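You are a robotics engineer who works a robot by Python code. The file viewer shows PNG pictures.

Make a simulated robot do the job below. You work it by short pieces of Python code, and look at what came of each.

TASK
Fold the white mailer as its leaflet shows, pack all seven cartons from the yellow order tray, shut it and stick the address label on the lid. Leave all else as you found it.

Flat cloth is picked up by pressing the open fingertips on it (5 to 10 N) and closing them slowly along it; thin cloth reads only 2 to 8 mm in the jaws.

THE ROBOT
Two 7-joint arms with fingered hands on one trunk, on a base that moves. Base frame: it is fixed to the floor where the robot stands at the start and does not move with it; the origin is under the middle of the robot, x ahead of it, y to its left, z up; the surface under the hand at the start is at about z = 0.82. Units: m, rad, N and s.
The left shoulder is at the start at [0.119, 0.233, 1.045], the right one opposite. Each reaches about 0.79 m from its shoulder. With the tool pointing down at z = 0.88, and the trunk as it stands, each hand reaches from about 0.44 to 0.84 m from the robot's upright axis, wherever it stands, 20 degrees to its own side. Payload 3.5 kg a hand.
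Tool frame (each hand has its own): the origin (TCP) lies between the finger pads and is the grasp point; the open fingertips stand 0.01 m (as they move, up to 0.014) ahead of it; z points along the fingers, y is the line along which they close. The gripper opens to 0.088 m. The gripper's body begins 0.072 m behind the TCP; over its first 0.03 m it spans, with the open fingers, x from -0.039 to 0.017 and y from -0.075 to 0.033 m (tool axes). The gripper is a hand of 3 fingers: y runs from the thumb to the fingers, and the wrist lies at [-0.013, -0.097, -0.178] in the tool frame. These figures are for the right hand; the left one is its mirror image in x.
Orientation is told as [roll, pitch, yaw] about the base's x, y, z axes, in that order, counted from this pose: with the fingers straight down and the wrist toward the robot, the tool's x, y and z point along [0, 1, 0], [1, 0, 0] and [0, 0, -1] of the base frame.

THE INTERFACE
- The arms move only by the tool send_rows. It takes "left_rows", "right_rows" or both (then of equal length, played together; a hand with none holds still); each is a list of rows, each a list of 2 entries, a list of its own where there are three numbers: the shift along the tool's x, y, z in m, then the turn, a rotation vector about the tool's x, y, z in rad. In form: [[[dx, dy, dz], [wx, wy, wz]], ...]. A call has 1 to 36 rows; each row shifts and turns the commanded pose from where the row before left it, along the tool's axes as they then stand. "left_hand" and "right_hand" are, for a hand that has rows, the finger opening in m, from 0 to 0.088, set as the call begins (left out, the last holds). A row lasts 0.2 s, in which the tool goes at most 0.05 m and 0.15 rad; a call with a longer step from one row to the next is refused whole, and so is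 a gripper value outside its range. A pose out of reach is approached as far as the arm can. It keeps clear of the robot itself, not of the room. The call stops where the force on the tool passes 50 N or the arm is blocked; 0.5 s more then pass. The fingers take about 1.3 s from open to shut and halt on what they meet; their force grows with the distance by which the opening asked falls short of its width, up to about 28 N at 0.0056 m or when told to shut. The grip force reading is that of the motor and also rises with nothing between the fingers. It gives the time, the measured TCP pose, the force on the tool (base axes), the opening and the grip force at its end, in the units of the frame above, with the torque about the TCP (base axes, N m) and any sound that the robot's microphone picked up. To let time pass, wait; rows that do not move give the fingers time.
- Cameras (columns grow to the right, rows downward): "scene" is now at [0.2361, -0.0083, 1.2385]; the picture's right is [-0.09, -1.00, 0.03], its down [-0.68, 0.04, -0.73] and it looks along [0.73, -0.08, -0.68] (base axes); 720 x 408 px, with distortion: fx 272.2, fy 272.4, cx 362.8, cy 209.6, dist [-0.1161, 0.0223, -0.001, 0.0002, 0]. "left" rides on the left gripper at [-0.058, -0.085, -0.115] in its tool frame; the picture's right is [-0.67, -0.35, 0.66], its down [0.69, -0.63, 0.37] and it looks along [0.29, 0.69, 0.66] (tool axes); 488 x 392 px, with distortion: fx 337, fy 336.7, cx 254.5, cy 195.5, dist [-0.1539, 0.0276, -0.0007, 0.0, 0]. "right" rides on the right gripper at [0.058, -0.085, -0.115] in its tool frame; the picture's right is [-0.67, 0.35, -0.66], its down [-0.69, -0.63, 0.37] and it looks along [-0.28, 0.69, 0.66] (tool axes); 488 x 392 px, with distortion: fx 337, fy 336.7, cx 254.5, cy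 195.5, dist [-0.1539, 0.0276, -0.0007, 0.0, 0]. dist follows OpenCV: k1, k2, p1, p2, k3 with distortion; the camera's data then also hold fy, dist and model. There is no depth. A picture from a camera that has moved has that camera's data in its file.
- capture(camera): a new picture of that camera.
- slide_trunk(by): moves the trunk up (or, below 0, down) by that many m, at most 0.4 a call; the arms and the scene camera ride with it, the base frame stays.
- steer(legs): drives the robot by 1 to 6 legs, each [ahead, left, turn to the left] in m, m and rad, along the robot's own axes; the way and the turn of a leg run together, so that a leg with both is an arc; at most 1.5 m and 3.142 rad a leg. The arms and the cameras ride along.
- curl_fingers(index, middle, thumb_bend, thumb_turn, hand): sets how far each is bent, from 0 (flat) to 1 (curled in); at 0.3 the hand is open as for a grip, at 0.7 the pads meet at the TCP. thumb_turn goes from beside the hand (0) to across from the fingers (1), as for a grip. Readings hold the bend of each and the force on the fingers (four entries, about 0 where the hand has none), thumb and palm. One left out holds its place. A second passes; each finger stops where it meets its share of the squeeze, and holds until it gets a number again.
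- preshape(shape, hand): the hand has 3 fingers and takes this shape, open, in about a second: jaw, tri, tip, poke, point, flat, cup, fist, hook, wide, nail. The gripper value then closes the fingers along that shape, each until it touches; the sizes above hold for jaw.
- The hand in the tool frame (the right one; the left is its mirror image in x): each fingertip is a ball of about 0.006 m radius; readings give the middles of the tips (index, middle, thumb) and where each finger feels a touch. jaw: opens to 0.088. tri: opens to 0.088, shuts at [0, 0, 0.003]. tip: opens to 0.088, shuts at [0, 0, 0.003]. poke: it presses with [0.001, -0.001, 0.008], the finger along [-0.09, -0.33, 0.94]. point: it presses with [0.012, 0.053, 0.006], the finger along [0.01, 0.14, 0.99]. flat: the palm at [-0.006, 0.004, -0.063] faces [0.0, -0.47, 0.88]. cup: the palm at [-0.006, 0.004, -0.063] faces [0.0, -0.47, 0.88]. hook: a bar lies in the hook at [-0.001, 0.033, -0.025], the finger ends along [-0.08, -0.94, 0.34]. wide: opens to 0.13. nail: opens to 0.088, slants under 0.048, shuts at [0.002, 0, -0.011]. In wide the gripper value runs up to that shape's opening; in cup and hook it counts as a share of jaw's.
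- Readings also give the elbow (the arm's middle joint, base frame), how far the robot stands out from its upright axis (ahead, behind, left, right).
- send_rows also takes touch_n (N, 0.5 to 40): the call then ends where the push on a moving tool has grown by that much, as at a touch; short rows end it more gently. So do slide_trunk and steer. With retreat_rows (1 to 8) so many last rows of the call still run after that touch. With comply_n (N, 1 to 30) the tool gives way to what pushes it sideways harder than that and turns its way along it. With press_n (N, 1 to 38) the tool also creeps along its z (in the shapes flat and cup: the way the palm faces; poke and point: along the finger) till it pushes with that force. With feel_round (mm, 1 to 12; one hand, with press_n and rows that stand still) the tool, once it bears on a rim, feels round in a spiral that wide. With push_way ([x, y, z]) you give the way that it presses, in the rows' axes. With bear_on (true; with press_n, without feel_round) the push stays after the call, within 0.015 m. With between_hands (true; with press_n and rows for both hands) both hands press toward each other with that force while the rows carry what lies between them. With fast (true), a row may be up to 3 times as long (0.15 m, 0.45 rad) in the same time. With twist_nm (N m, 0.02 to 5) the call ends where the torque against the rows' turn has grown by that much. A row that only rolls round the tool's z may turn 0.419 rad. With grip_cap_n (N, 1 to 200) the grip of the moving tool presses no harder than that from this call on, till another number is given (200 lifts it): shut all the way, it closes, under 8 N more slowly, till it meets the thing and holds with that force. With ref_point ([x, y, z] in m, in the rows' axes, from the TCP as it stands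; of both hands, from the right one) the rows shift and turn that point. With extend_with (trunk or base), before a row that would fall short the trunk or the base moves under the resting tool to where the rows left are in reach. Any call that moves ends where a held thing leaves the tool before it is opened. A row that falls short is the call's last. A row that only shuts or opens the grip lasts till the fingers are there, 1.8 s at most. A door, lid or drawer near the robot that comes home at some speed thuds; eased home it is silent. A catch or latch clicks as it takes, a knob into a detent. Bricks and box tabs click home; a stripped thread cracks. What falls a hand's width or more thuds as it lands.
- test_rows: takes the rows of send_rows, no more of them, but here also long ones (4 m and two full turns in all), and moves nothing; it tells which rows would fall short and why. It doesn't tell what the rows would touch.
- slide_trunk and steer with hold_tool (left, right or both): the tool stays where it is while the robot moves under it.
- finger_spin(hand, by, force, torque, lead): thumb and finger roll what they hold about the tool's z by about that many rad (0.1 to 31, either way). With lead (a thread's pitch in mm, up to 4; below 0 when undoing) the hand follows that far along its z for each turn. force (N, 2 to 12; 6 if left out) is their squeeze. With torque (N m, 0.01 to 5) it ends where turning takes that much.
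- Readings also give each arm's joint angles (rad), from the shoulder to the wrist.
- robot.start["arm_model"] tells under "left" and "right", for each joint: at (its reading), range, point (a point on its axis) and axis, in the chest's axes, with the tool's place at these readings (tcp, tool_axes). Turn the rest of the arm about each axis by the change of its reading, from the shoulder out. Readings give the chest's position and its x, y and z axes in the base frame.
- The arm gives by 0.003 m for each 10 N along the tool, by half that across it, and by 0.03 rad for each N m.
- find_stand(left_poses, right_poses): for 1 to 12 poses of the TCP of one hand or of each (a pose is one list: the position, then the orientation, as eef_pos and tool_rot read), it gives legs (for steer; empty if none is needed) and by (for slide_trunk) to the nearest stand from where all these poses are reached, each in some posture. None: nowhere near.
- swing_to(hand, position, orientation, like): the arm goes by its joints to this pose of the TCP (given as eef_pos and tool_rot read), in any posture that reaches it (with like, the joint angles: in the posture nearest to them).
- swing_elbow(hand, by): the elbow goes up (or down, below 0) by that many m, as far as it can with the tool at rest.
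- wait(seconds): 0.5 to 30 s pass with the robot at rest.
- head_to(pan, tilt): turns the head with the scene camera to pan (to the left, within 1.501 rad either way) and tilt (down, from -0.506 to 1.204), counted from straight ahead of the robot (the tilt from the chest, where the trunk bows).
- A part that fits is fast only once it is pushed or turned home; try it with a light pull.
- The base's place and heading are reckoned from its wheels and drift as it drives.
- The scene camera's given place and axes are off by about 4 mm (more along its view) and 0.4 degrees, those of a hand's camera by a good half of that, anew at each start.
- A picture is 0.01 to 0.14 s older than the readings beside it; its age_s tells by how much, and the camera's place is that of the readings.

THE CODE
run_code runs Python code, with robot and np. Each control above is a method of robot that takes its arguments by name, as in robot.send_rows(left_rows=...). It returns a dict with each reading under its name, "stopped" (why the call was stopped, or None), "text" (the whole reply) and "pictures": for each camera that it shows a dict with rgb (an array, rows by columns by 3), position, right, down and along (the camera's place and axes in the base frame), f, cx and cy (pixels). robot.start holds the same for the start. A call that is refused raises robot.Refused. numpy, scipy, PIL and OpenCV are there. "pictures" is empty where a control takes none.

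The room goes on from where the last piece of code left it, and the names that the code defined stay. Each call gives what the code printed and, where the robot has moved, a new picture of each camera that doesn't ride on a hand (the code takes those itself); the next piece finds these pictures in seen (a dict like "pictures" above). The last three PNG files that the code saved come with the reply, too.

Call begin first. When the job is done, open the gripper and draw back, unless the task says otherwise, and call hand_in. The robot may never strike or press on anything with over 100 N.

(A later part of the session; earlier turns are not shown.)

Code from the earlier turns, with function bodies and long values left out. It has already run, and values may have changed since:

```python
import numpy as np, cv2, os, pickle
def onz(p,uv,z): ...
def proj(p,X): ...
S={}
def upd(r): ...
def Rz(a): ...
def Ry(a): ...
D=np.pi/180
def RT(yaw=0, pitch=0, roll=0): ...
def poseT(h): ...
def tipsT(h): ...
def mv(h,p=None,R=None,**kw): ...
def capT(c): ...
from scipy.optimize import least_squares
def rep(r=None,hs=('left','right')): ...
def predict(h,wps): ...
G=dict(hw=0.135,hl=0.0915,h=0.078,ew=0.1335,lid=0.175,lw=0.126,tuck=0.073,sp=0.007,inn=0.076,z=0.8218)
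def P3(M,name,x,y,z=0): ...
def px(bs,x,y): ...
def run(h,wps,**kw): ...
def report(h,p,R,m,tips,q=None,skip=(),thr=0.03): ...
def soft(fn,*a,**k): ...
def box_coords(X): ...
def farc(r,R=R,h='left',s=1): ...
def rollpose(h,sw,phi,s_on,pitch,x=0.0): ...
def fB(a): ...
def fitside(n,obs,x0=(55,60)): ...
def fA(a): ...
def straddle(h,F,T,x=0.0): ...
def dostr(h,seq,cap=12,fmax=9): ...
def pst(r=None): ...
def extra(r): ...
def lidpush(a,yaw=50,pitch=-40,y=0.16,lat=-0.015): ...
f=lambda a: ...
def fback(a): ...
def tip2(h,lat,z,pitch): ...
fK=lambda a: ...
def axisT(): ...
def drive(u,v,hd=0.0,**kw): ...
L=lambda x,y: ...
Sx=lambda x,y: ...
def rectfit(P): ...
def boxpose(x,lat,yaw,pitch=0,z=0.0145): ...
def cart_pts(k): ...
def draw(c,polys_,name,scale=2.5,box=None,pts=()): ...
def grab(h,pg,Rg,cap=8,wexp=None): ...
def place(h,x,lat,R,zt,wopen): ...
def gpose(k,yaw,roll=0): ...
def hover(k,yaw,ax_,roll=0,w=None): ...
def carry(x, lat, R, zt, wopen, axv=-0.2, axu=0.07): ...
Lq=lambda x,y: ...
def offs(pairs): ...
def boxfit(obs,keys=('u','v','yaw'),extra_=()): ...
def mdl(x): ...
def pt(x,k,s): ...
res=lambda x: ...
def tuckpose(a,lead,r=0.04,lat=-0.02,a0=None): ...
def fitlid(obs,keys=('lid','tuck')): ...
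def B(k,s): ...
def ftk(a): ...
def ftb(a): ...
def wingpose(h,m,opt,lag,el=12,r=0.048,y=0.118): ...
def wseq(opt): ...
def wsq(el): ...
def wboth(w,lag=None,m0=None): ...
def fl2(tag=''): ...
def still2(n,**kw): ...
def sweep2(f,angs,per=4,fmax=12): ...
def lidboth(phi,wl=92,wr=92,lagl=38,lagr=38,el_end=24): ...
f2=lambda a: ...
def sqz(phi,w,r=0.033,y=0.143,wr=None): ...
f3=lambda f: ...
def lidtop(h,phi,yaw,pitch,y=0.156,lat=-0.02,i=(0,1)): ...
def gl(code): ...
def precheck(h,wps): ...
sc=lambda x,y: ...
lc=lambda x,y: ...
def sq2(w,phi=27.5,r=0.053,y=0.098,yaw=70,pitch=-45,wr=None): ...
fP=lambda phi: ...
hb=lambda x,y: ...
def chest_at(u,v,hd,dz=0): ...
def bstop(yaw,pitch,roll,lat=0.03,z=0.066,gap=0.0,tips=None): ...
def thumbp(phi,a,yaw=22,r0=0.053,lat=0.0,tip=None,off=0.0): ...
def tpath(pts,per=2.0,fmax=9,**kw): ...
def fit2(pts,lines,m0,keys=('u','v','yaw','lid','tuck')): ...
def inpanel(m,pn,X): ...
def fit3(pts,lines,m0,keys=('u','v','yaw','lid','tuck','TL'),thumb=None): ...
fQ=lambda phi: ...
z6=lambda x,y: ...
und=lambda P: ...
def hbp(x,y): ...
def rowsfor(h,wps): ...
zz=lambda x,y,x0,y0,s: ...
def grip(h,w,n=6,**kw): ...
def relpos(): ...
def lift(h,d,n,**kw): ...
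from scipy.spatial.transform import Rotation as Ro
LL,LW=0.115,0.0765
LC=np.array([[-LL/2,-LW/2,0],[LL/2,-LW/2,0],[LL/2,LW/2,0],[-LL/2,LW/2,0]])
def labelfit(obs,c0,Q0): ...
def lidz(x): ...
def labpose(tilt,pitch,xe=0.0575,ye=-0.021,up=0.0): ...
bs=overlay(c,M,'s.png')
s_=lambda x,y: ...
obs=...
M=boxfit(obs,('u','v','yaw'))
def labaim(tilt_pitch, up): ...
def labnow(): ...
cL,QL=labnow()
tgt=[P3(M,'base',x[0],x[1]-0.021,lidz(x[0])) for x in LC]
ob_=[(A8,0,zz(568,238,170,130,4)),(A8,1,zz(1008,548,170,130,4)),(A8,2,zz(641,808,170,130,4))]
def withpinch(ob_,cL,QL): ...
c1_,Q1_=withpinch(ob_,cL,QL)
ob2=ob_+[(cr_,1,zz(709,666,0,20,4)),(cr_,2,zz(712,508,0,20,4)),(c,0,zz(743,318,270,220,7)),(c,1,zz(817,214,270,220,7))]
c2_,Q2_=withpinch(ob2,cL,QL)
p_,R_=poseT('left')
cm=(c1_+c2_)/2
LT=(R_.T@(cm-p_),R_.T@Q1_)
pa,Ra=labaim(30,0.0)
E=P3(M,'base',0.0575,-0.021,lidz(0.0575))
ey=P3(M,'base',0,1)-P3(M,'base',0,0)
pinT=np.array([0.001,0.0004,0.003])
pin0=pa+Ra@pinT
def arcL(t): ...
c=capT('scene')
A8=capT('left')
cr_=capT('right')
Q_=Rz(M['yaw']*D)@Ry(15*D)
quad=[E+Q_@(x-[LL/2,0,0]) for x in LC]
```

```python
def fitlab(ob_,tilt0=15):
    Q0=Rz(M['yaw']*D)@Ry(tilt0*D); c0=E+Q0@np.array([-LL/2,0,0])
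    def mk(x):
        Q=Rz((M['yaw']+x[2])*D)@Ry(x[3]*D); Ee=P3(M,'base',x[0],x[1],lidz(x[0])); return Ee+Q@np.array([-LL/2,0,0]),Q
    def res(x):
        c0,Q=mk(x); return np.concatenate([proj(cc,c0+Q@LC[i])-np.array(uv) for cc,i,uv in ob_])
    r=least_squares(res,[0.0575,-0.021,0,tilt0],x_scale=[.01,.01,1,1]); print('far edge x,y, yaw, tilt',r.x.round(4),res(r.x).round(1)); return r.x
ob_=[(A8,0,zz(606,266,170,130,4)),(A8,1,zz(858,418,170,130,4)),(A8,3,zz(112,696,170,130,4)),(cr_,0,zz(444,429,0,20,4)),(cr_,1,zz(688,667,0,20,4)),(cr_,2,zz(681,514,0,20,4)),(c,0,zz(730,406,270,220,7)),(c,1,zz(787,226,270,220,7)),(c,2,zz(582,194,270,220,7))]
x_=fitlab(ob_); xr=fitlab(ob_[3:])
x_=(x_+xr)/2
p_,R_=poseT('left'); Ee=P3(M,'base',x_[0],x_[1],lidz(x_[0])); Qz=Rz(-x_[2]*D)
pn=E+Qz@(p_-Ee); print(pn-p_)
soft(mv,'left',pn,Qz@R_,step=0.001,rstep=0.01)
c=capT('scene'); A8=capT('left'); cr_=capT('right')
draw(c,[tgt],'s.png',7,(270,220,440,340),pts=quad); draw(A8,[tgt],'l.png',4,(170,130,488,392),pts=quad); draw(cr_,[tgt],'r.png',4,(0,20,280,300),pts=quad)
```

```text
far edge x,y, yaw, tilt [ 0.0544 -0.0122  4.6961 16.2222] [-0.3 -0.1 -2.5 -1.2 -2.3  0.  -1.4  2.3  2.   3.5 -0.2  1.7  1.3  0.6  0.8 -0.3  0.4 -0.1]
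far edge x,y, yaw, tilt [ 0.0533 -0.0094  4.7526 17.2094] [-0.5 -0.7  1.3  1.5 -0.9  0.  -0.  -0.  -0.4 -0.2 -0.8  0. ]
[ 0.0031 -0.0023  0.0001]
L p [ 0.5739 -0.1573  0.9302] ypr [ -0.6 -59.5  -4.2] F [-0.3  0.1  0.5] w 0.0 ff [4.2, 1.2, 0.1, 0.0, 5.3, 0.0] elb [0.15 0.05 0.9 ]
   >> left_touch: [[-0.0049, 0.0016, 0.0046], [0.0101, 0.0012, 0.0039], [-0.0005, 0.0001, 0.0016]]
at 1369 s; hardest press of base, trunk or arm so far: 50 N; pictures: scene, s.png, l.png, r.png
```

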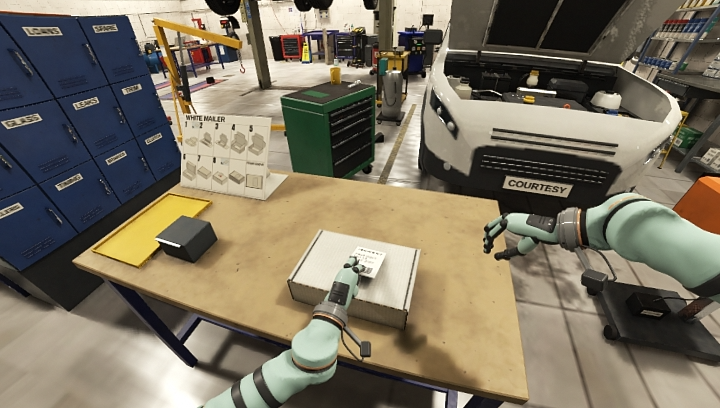

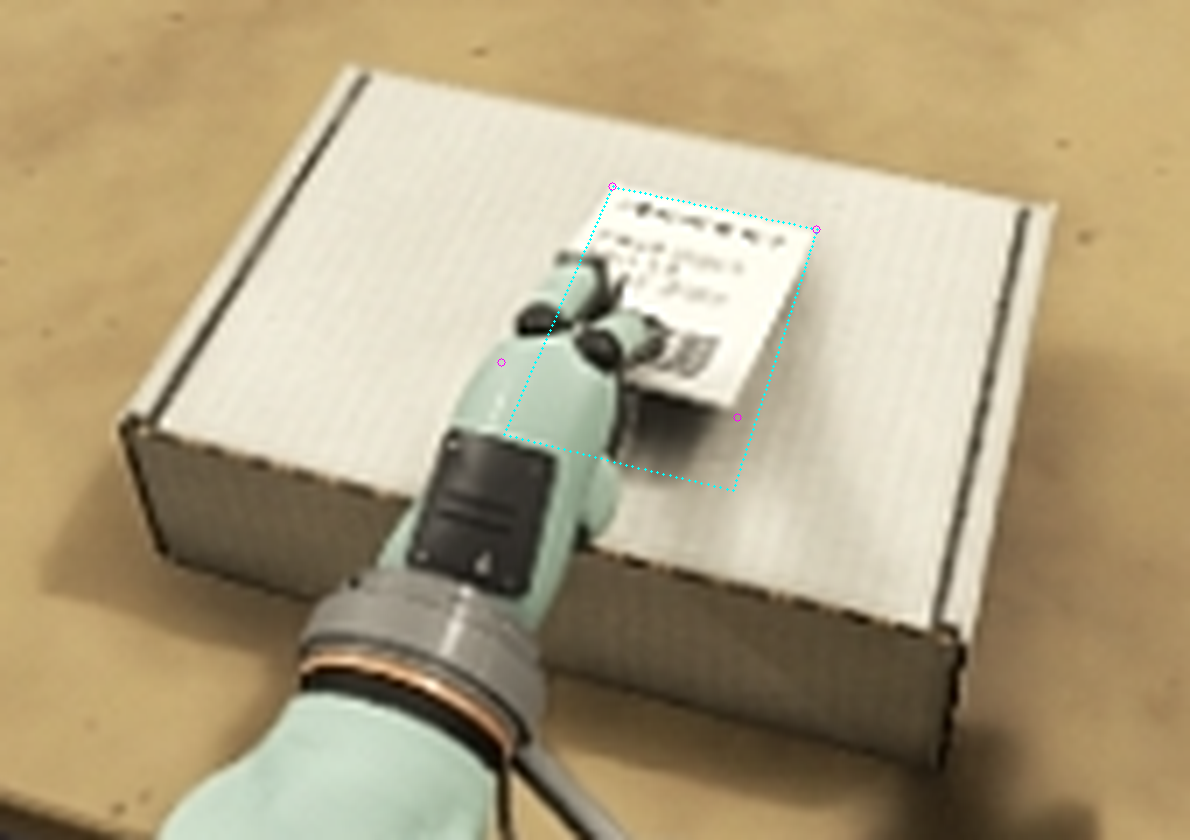

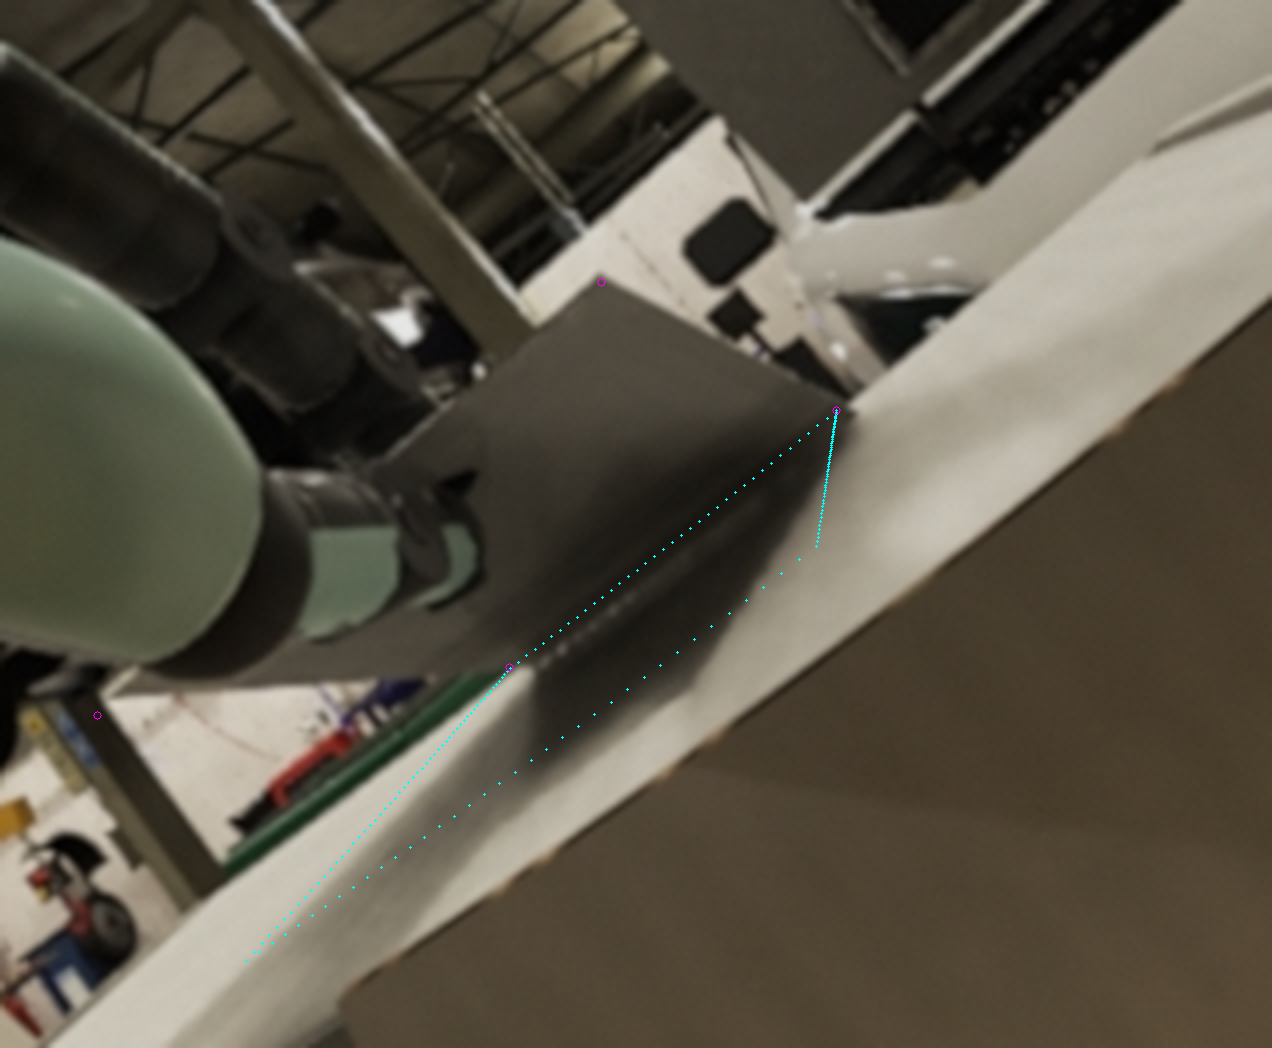

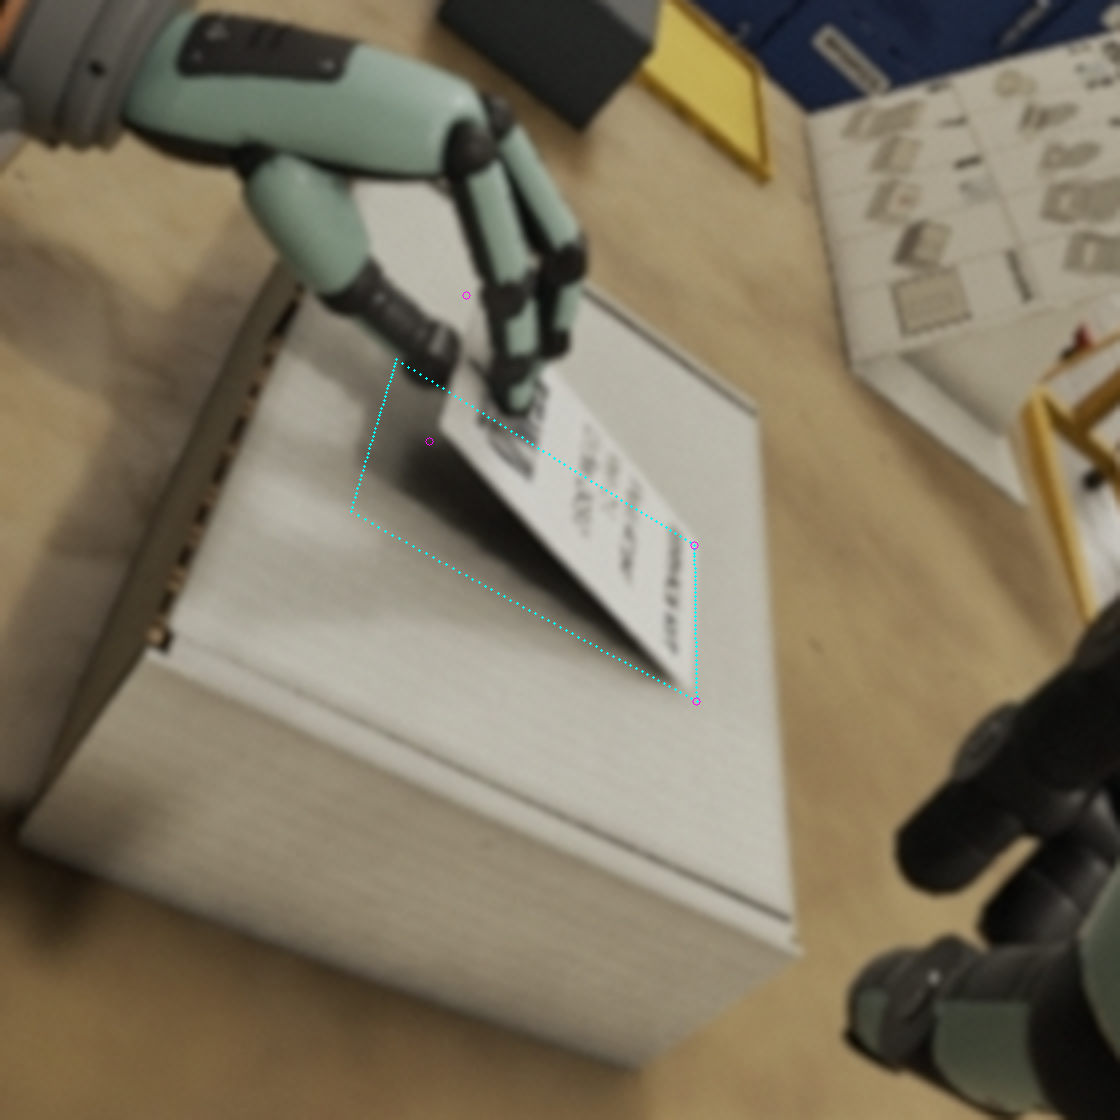

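```python
Rp=RT(M['yaw']+76,0)
mv('right',P3(M,'base',0.05,-0.12,0.17),RT(M['yaw']+72,-6),w=0.022,quiet=True)
tr_=np.array(S['right_fingertips']); X=P3(M,'base',0.043,-0.021,lidz(0.043)+0.0042+0.006)
pp=X-Rp@((tr_[0]+tr_[2])/2); print(predict('right',[(pp+[0,0,0.04],Rp),(pp,Rp)]))
mv('right',pp+[0,0,0.04],Rp,quiet=True); mv('right',pp+[0,0,0.008],Rp,step=0.01)
print([inpanel(M,'base',t).round(4) for t in tipsT('right')],S['right_joint angles'])
c=capT('scene'); cr_=capT('right'); draw(c,[tgt],'s.png',7,(270,200,460,340)); draw(cr_,[tgt],'r.png',2.5)
```

```text
{'elb': array([ 0.44, -0.46,  1.11]), 'zmin': np.float64(1.11), 'margin': 0.71, 'err': np.float64(0.0), 'q': array([ 1.37,  0.31, -1.03,  0.86,  1.78, -1.12, -0.16])}
R p [ 0.6578 -0.162   0.9217] ypr [72.8  0.1  0. ] F [ 0.2 -0.8 -0.1] w 0.0216 ff [0.0, 0.0, 0.0, 0.0, 0.0, 0.0] elb [ 0.45 -0.48  1.11]
   >> left_touch: [[-0.005, -0.0002, 0.0042], [0.0101, 0.0011, 0.0039], [0.0002, 0.0002, 0.0012]]
[array([ 0.0435, -0.0048,  0.0963]), array([ 0.0577, -0.0082,  0.0973]), array([ 0.0403, -0.04  ,  0.0982])] [1.37, 0.346, -1.025, 0.942, 1.752, -1.136, -0.089]
at 1374 s; hardest press of base, trunk or arm so far: 50 N; pictures: scene, s.png, r.png
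```

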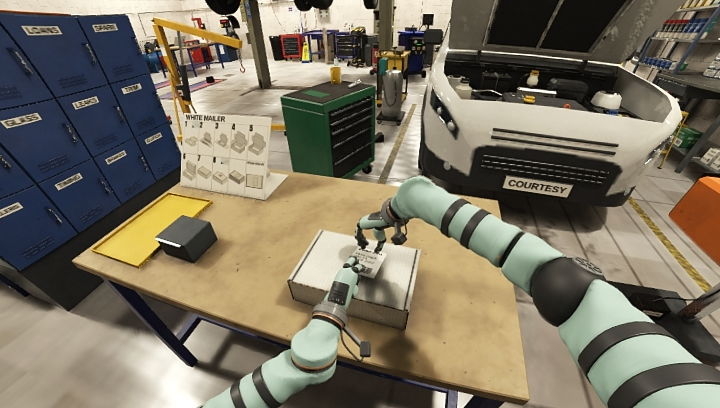

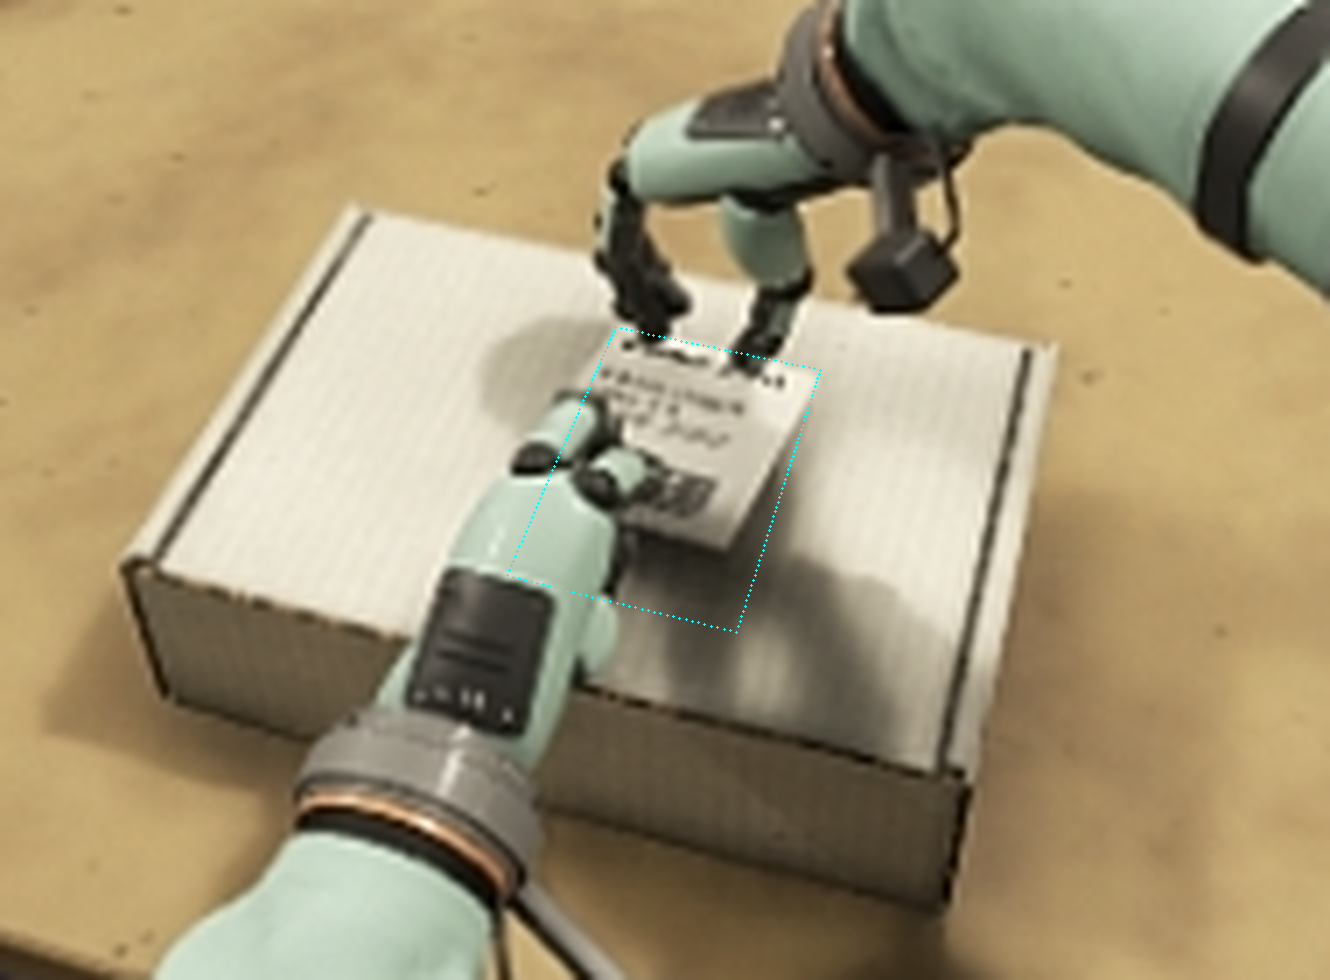

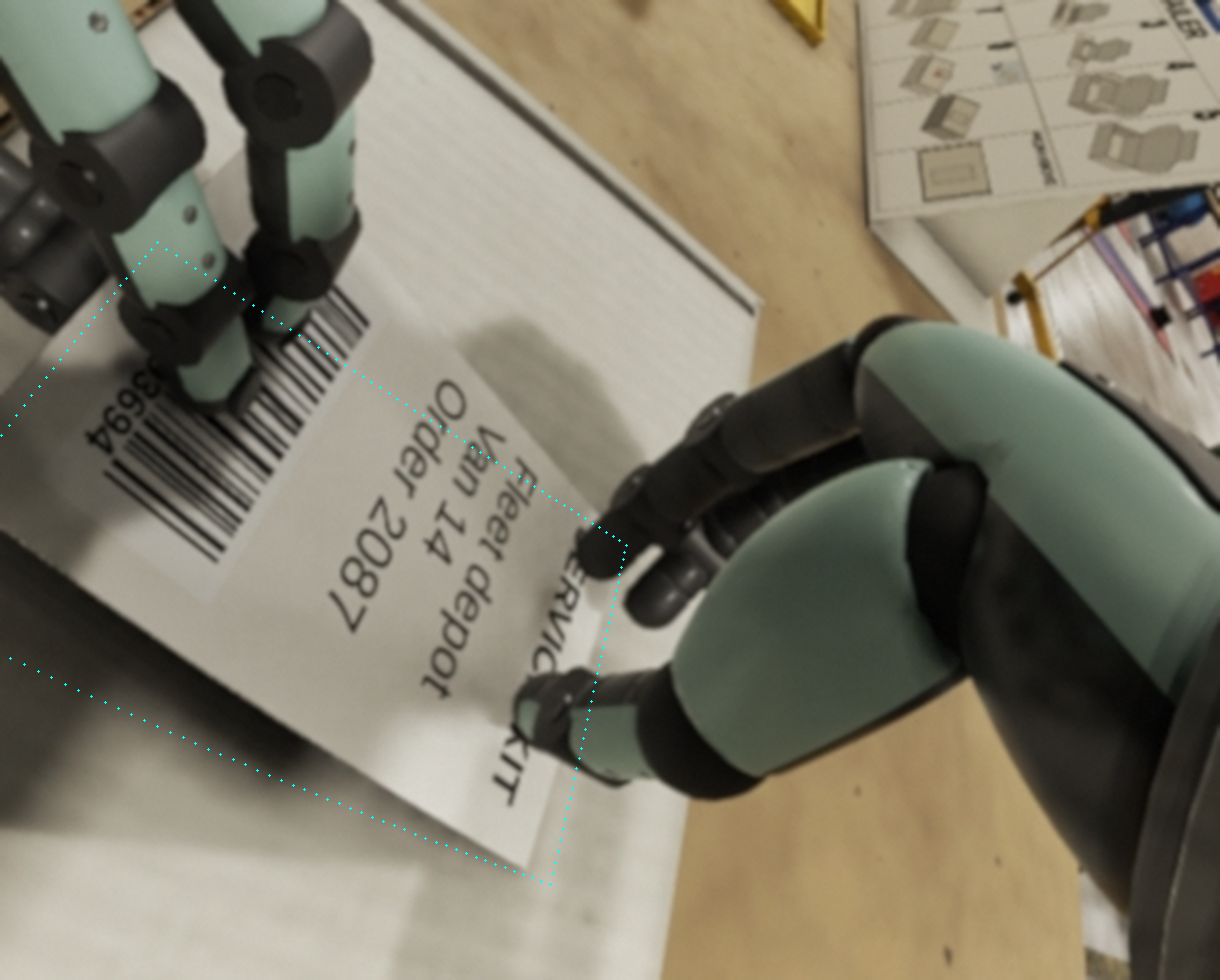

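```python
r=upd(robot.send_rows(right_rows=[[[0,0,0],[0,0,0]]]*10,press_n=2.5,bear_on=True)); rep(); print(r['stopped'],[inpanel(M,'base',t).round(4) for t in tipsT('right')])
cr0=capT('right'); draw(cr0,[tgt],'r0.png',2)
```

```text
L p [ 0.5736 -0.1565  0.9306] ypr [ -0.4 -59.4  -4.3] F [-0.5  0.3 -0.4] w 0.0 ff [3.4, 1.1, 0.0, 0.0, 5.0, 0.0] elb [0.15 0.05 0.9 ]
R p [ 0.6577 -0.1627  0.9164] ypr [72.8  0.1 -0.2] F [0.  0.5 2.5] w 0.0221 ff [0.7, 0.0, 0.0, 0.1, 2.5, 0.0] elb [ 0.45 -0.47  1.11]
None [array([ 0.0435, -0.0055,  0.0905]), array([ 0.0576, -0.0089,  0.092 ]), array([ 0.0402, -0.0408,  0.0929])]
at 1376 s; hardest press of base, trunk or arm so far: 50 N; pictures: scene, r0.png
```

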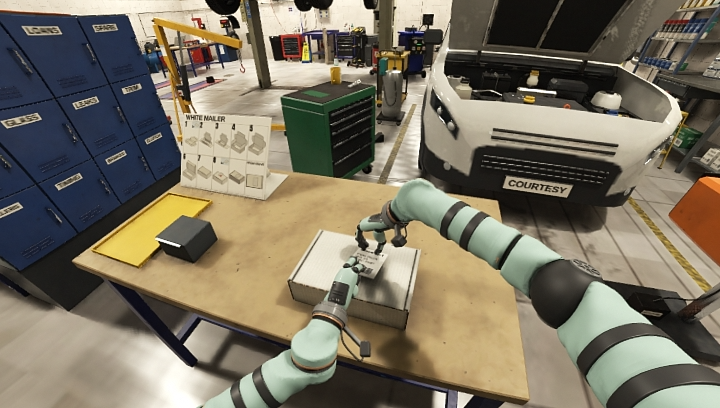

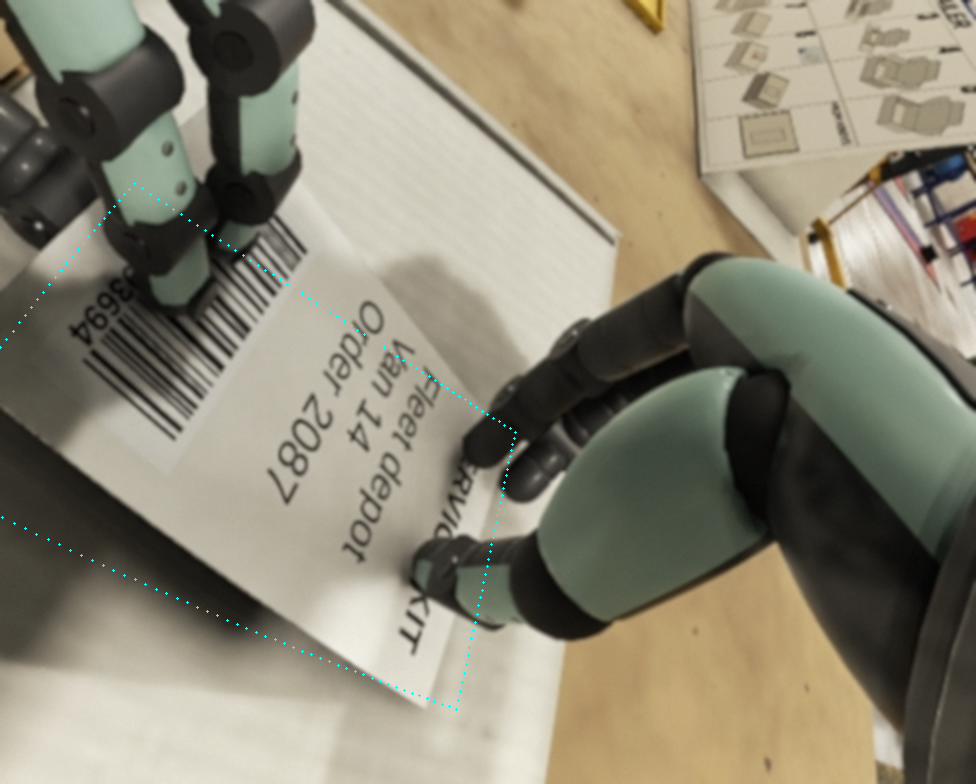

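```python
r=grip('left',0.012,n=5); rep(); print(r['stopped'],[inpanel(M,'base',t).round(4) for t in tipsT('left')])
cr0=capT('right'); draw(cr0,[tgt],'r0.png',2)
ex=P3(M,'base',1,0)-P3(M,'base',0,0)
r=lift('left',-ex*0.028,14)
if r['stopped']: r=lift('left',-ex*0.02,10)
rep(); print([inpanel(M,'base',t).round(4) for t in tipsT('left')],[inpanel(M,'base',t).round(4) for t in tipsT('right')])
cr_=capT('right'); draw(cr_,[tgt],'r.png',2); A8=capT('left'); draw(A8,[tgt],'l.png',3,(170,130,488,392))
```

```text
L p [ 0.5735 -0.1582  0.9311] ypr [ -0.6 -59.4  -4.3] F [-0.   0.3  0.2] w 0.012 ff [0.1, 0.0, 0.0, 0.0, 0.5, 0.1] elb [0.15 0.06 0.9 ]
R p [ 0.6574 -0.1625  0.9159] ypr [72.8  0.2 -0.2] F [-0.5 -1.3  3. ] w 0.0229 ff [0.2, 0.0, 0.1, 0.1, 2.5, 0.0] elb [ 0.44 -0.47  1.11]
None [array([-0.0302, -0.0276,  0.1183]), array([-0.0317, -0.0132,  0.119 ]), array([-0.0449, -0.0234,  0.0982])]
[ 0.5462 -0.1561  0.9313] [0.4 1.2 0.3] [0.0, 0.1, 0.0, 0.0, 0.1, 0.0] None []
L p [ 0.5462 -0.1561  0.9313] ypr [ -0.3 -59.4  -4.3] F [0.4 1.2 0.3] w 0.0116 ff [0.0, 0.1, 0.0, 0.0, 0.1, 0.0] elb [0.13 0.06 0.9 ]
R p [ 0.6573 -0.1623  0.9101] ypr [72.7  0.1 -0.1] F [ 0.5 -0.8  1.2] w 0.0238 ff [0.1, 0.2, 0.0, 0.0, 0.8, 0.1] elb [ 0.45 -0.47  1.1 ]
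[array([-0.0575, -0.0269,  0.1186]), array([-0.0591, -0.0125,  0.1192]), array([-0.0726, -0.0214,  0.0972])] [array([ 0.0437, -0.005 ,  0.0853]), array([ 0.0572, -0.0086,  0.0857]), array([ 0.0387, -0.0397,  0.0864])]
at 1383 s; hardest press of base, trunk or arm so far: 50 N; pictures: scene, r0.png, r.png, l.png
```

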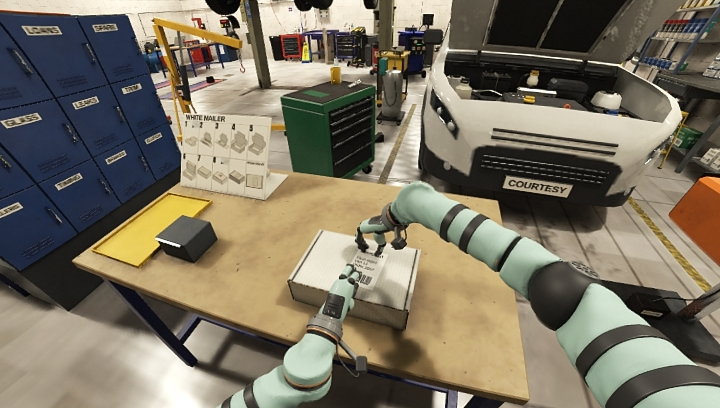

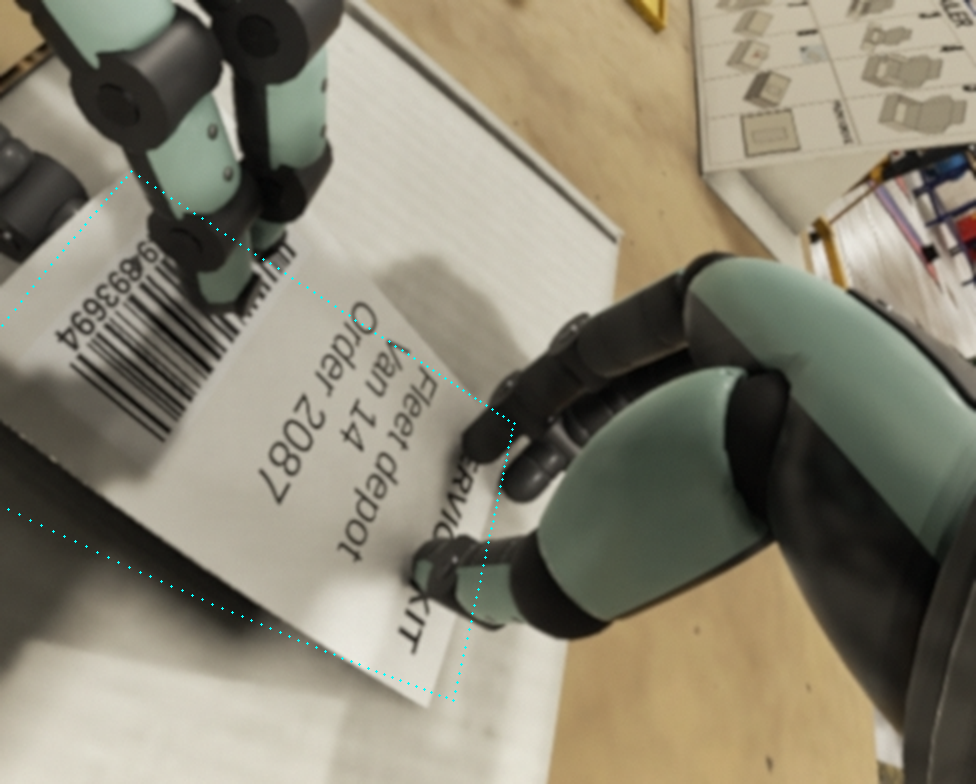

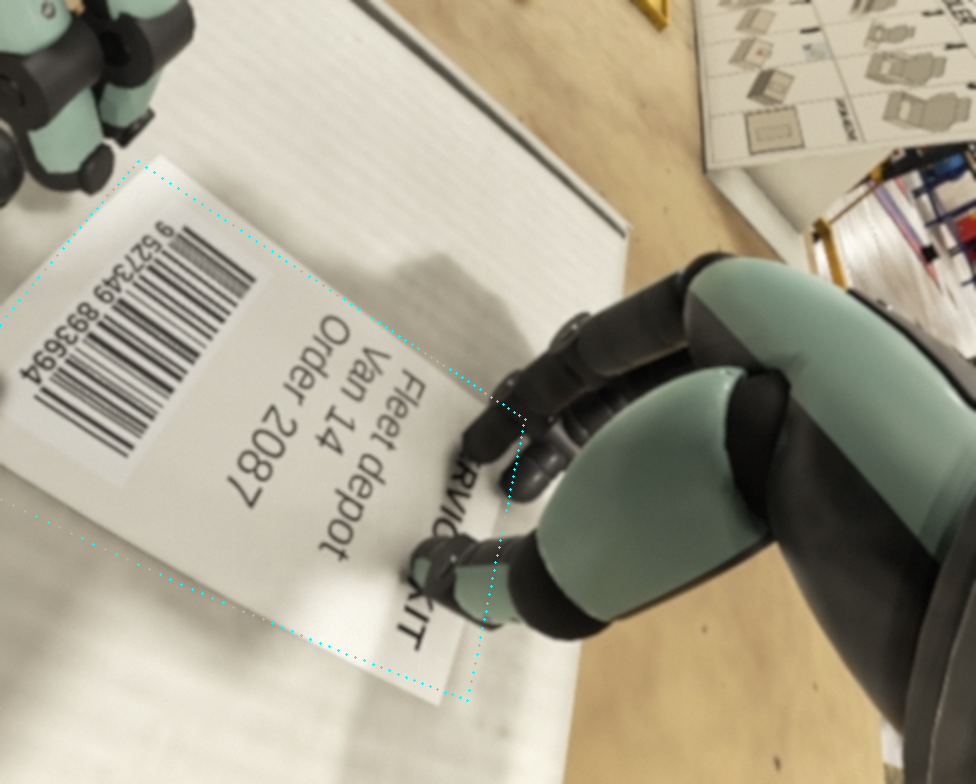

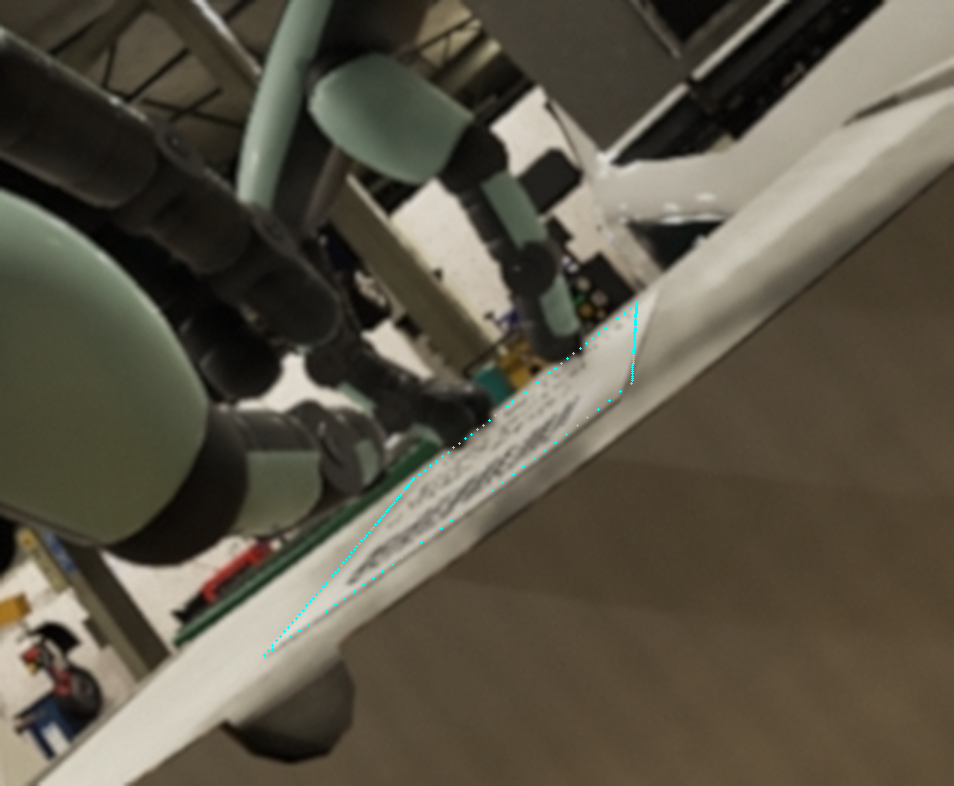

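```python
p_,R_=poseT('left'); mv('left',p_-ex*0.03+[0,0,0.03],R_,step=0.015,quiet=True)
mv('left',np.array([0.52,0.03,1.0]),RT(-25,-40))
lift('right',[0,0,0.012],4)
mv('right',P3(M,'base',0.085,-0.06,0.20),RT(M['yaw']+70,2))
c=capT('scene'); cr_=capT('right'); draw(c,[tgt],'s.png',7,(270,200,460,340)); draw(cr_,[tgt],'r.png',2.5)
```

```text
L p [0.5176 0.0296 0.9993] ypr [-24.9 -40.1  -0.3] F [0.2 0.2 0.7] w 0.0116 ff [0.1, 0.1, 0.0, 0.0, 0.1, 0.1] elb [0.11 0.25 1.13]
   >> right_still pressing with: 2.5
   >> right_touch: [[0.0088, 0.0165, 0.0104], [-0.0064, 0.0158, 0.01], [0.0028, -0.0202, 0.0094]]
[ 0.657  -0.1611  0.9208] [0.7 0.8 0. ] [0.1, 0.0, 0.0, 0.1, 0.1, 0.1] None []
R p [ 0.6981 -0.2024  1.0242] ypr [67.4  1.9  0.2] F [-0.3 -0.7  0.3] w 0.0234 ff [0.0, 0.0, 0.0, 0.1, 0.0, 0.0] elb [ 0.46 -0.48  1.17]
at 1388 s; hardest press of base, trunk or arm so far: 50 N; pictures: scene, s.png, r.png
```

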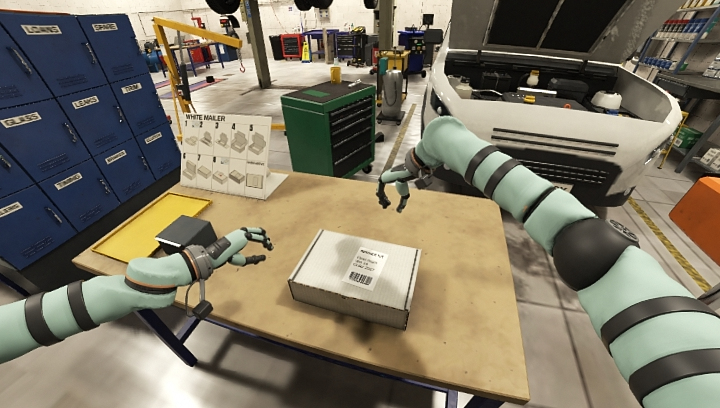

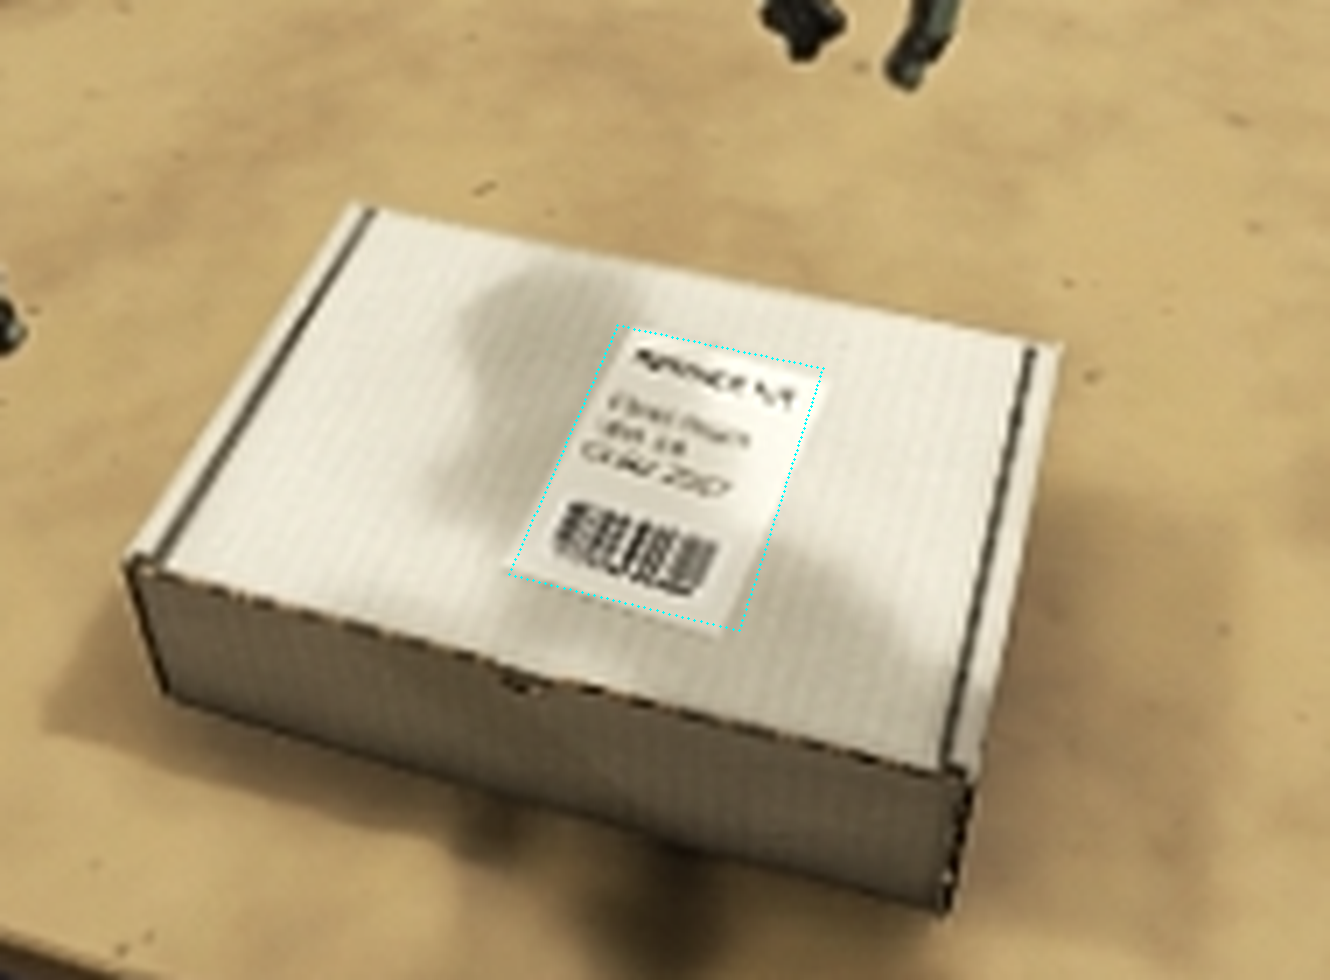

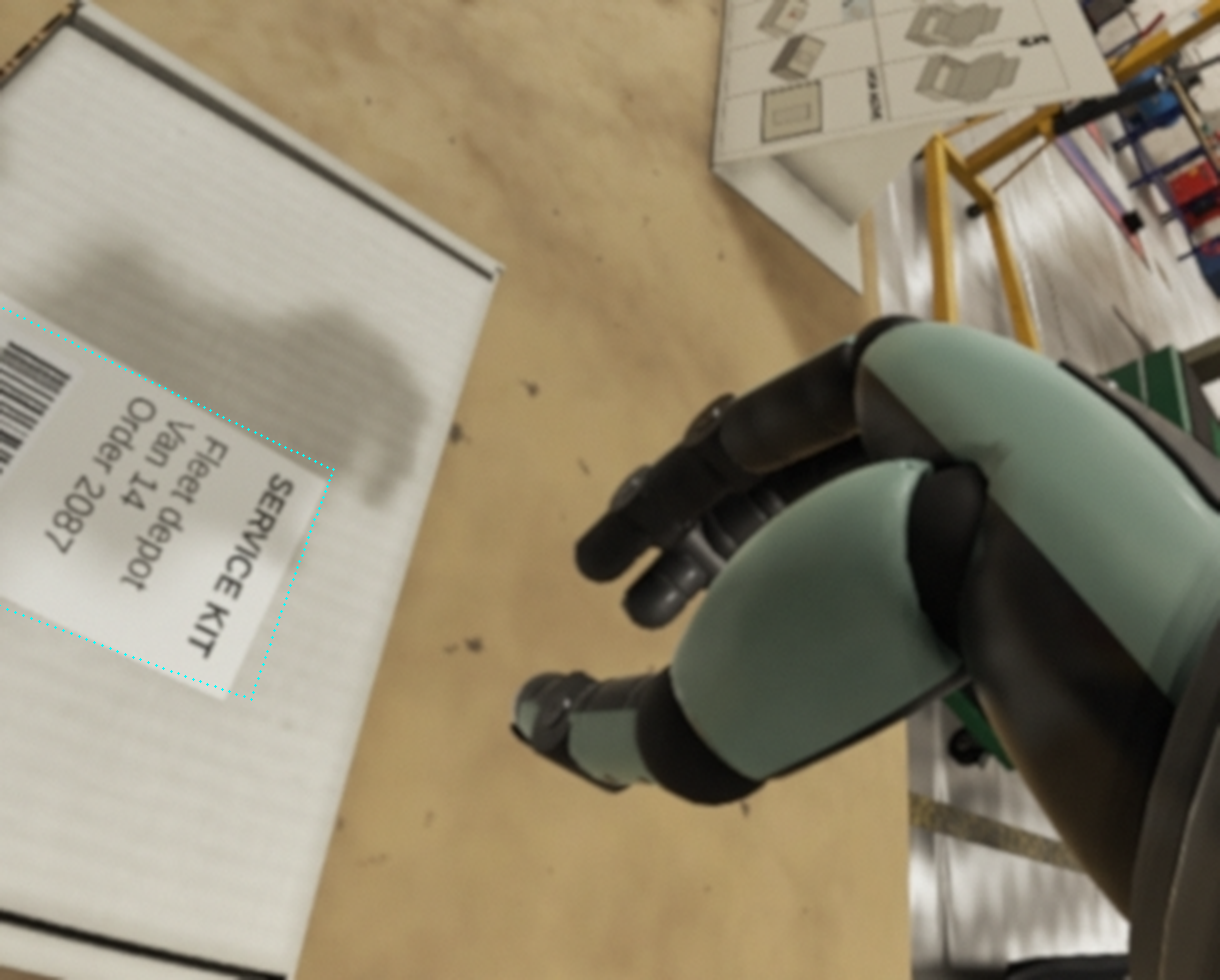

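```python
def labmeas(cc,pix,idx):
    P=np.array([inpanel(M,'base',np.array(onz(cc,uv,G['z']+0.080)))[:2] for uv in pix]); L=LC[idx,:2]
    def res(x): return ((Rz(x[2]*D)[:2,:2]@L.T).T+x[:2]-P).ravel()
    r=least_squares(res,[0,-0.02,0],x_scale=[.01,.01,1]); print('label x,y,yaw',r.x.round(4),res(r.x).round(4)); return r.x
x_=labmeas(c,[zz(*uv,270,200,7) for uv in [(731,637),(828,378),(627,326),(508,572)]],[0,1,2,3])
labmeas(cr_,[hb(223,698),hb(333,470)],[1,2])
Rp=RT(M['yaw']+66,0); tr_=np.array(S['right_fingertips']); print(tr_)
pp=P3(M,'base',x_[0],x_[1],0.080+0.006)-Rp@((tr_[:2].mean(0)+tr_[2])/2)
mv('right',pp+[0,0,0.04],Rp,quiet=True); mv('right',pp+[0,0,0.005],Rp,step=0.01)
r=upd(robot.send_rows(right_rows=[[[0,0,0],[0,0,0]]]*8,press_n=1.5)); print(S['right_finger forces'],[inpanel(M,'base',t).round(4) for t in tipsT('right')])
cr0=capT('right'); draw(cr0,[tgt],'r0.png',2)
r=upd(robot.send_rows(right_rows=[[[0,0,0],[0,0,-3.5*D/6]]]*6+[[[0,0,0],[0,0,0]]]*2,press_n=1.5)); rep(); print(S['right_finger forces'],extra(r))
cr_=capT('right'); draw(cr_,[tgt],'r.png',2)
```

```text
label x,y,yaw [-0.0014 -0.022  -2.3029] [ 0.0009 -0.0003  0.0002 -0.0005 -0.0013 -0.0002  0.0002  0.001 ]
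label x,y,yaw [-0.0031 -0.0166 -5.2225] [ 0.0001  0.0013 -0.0001 -0.0013]
[[ 0.0046  0.0168  0.0031]
 [-0.0086  0.0175  0.0034]
 [-0.0003 -0.0178  0.0022]]
R p [ 0.6097 -0.1585  0.9152] ypr [63.1 -0.1  0.1] F [-0.1  0.7  0.5] w 0.0234 ff [0.1, 0.0, 0.0, 0.0, 0.0, 0.1] elb [ 0.45 -0.51  1.1 ]
[0.0, 0.1, 0.0, 0.0, 0.0, 0.1] [array([-0.0019, -0.0034,  0.0859]), array([ 0.0105, -0.0081,  0.0856]), array([-0.0114, -0.0371,  0.0868])]
L p [0.5188 0.0316 0.9978] ypr [-24.9 -39.9  -0.3] F [ 0.5 -0.5  1. ] w 0.0116 ff [0.0, 0.0, 0.0, 0.1, 0.0, 0.0] elb [0.1  0.25 1.14]
R p [ 0.6092 -0.1581  0.9087] ypr [66.5 -0.1  0.3] F [ 0.8 -1.5  2.3] w 0.0237 ff [0.6, 1.3, 0.0, 0.1, 0.0, 0.1] elb [ 0.45 -0.51  1.1 ]
[0.6, 1.3, 0.0, 0.1, 0.0, 0.1] []
at 1395 s; hardest press of base, trunk or arm so far: 50 N; pictures: scene, r0.png, r.png
```

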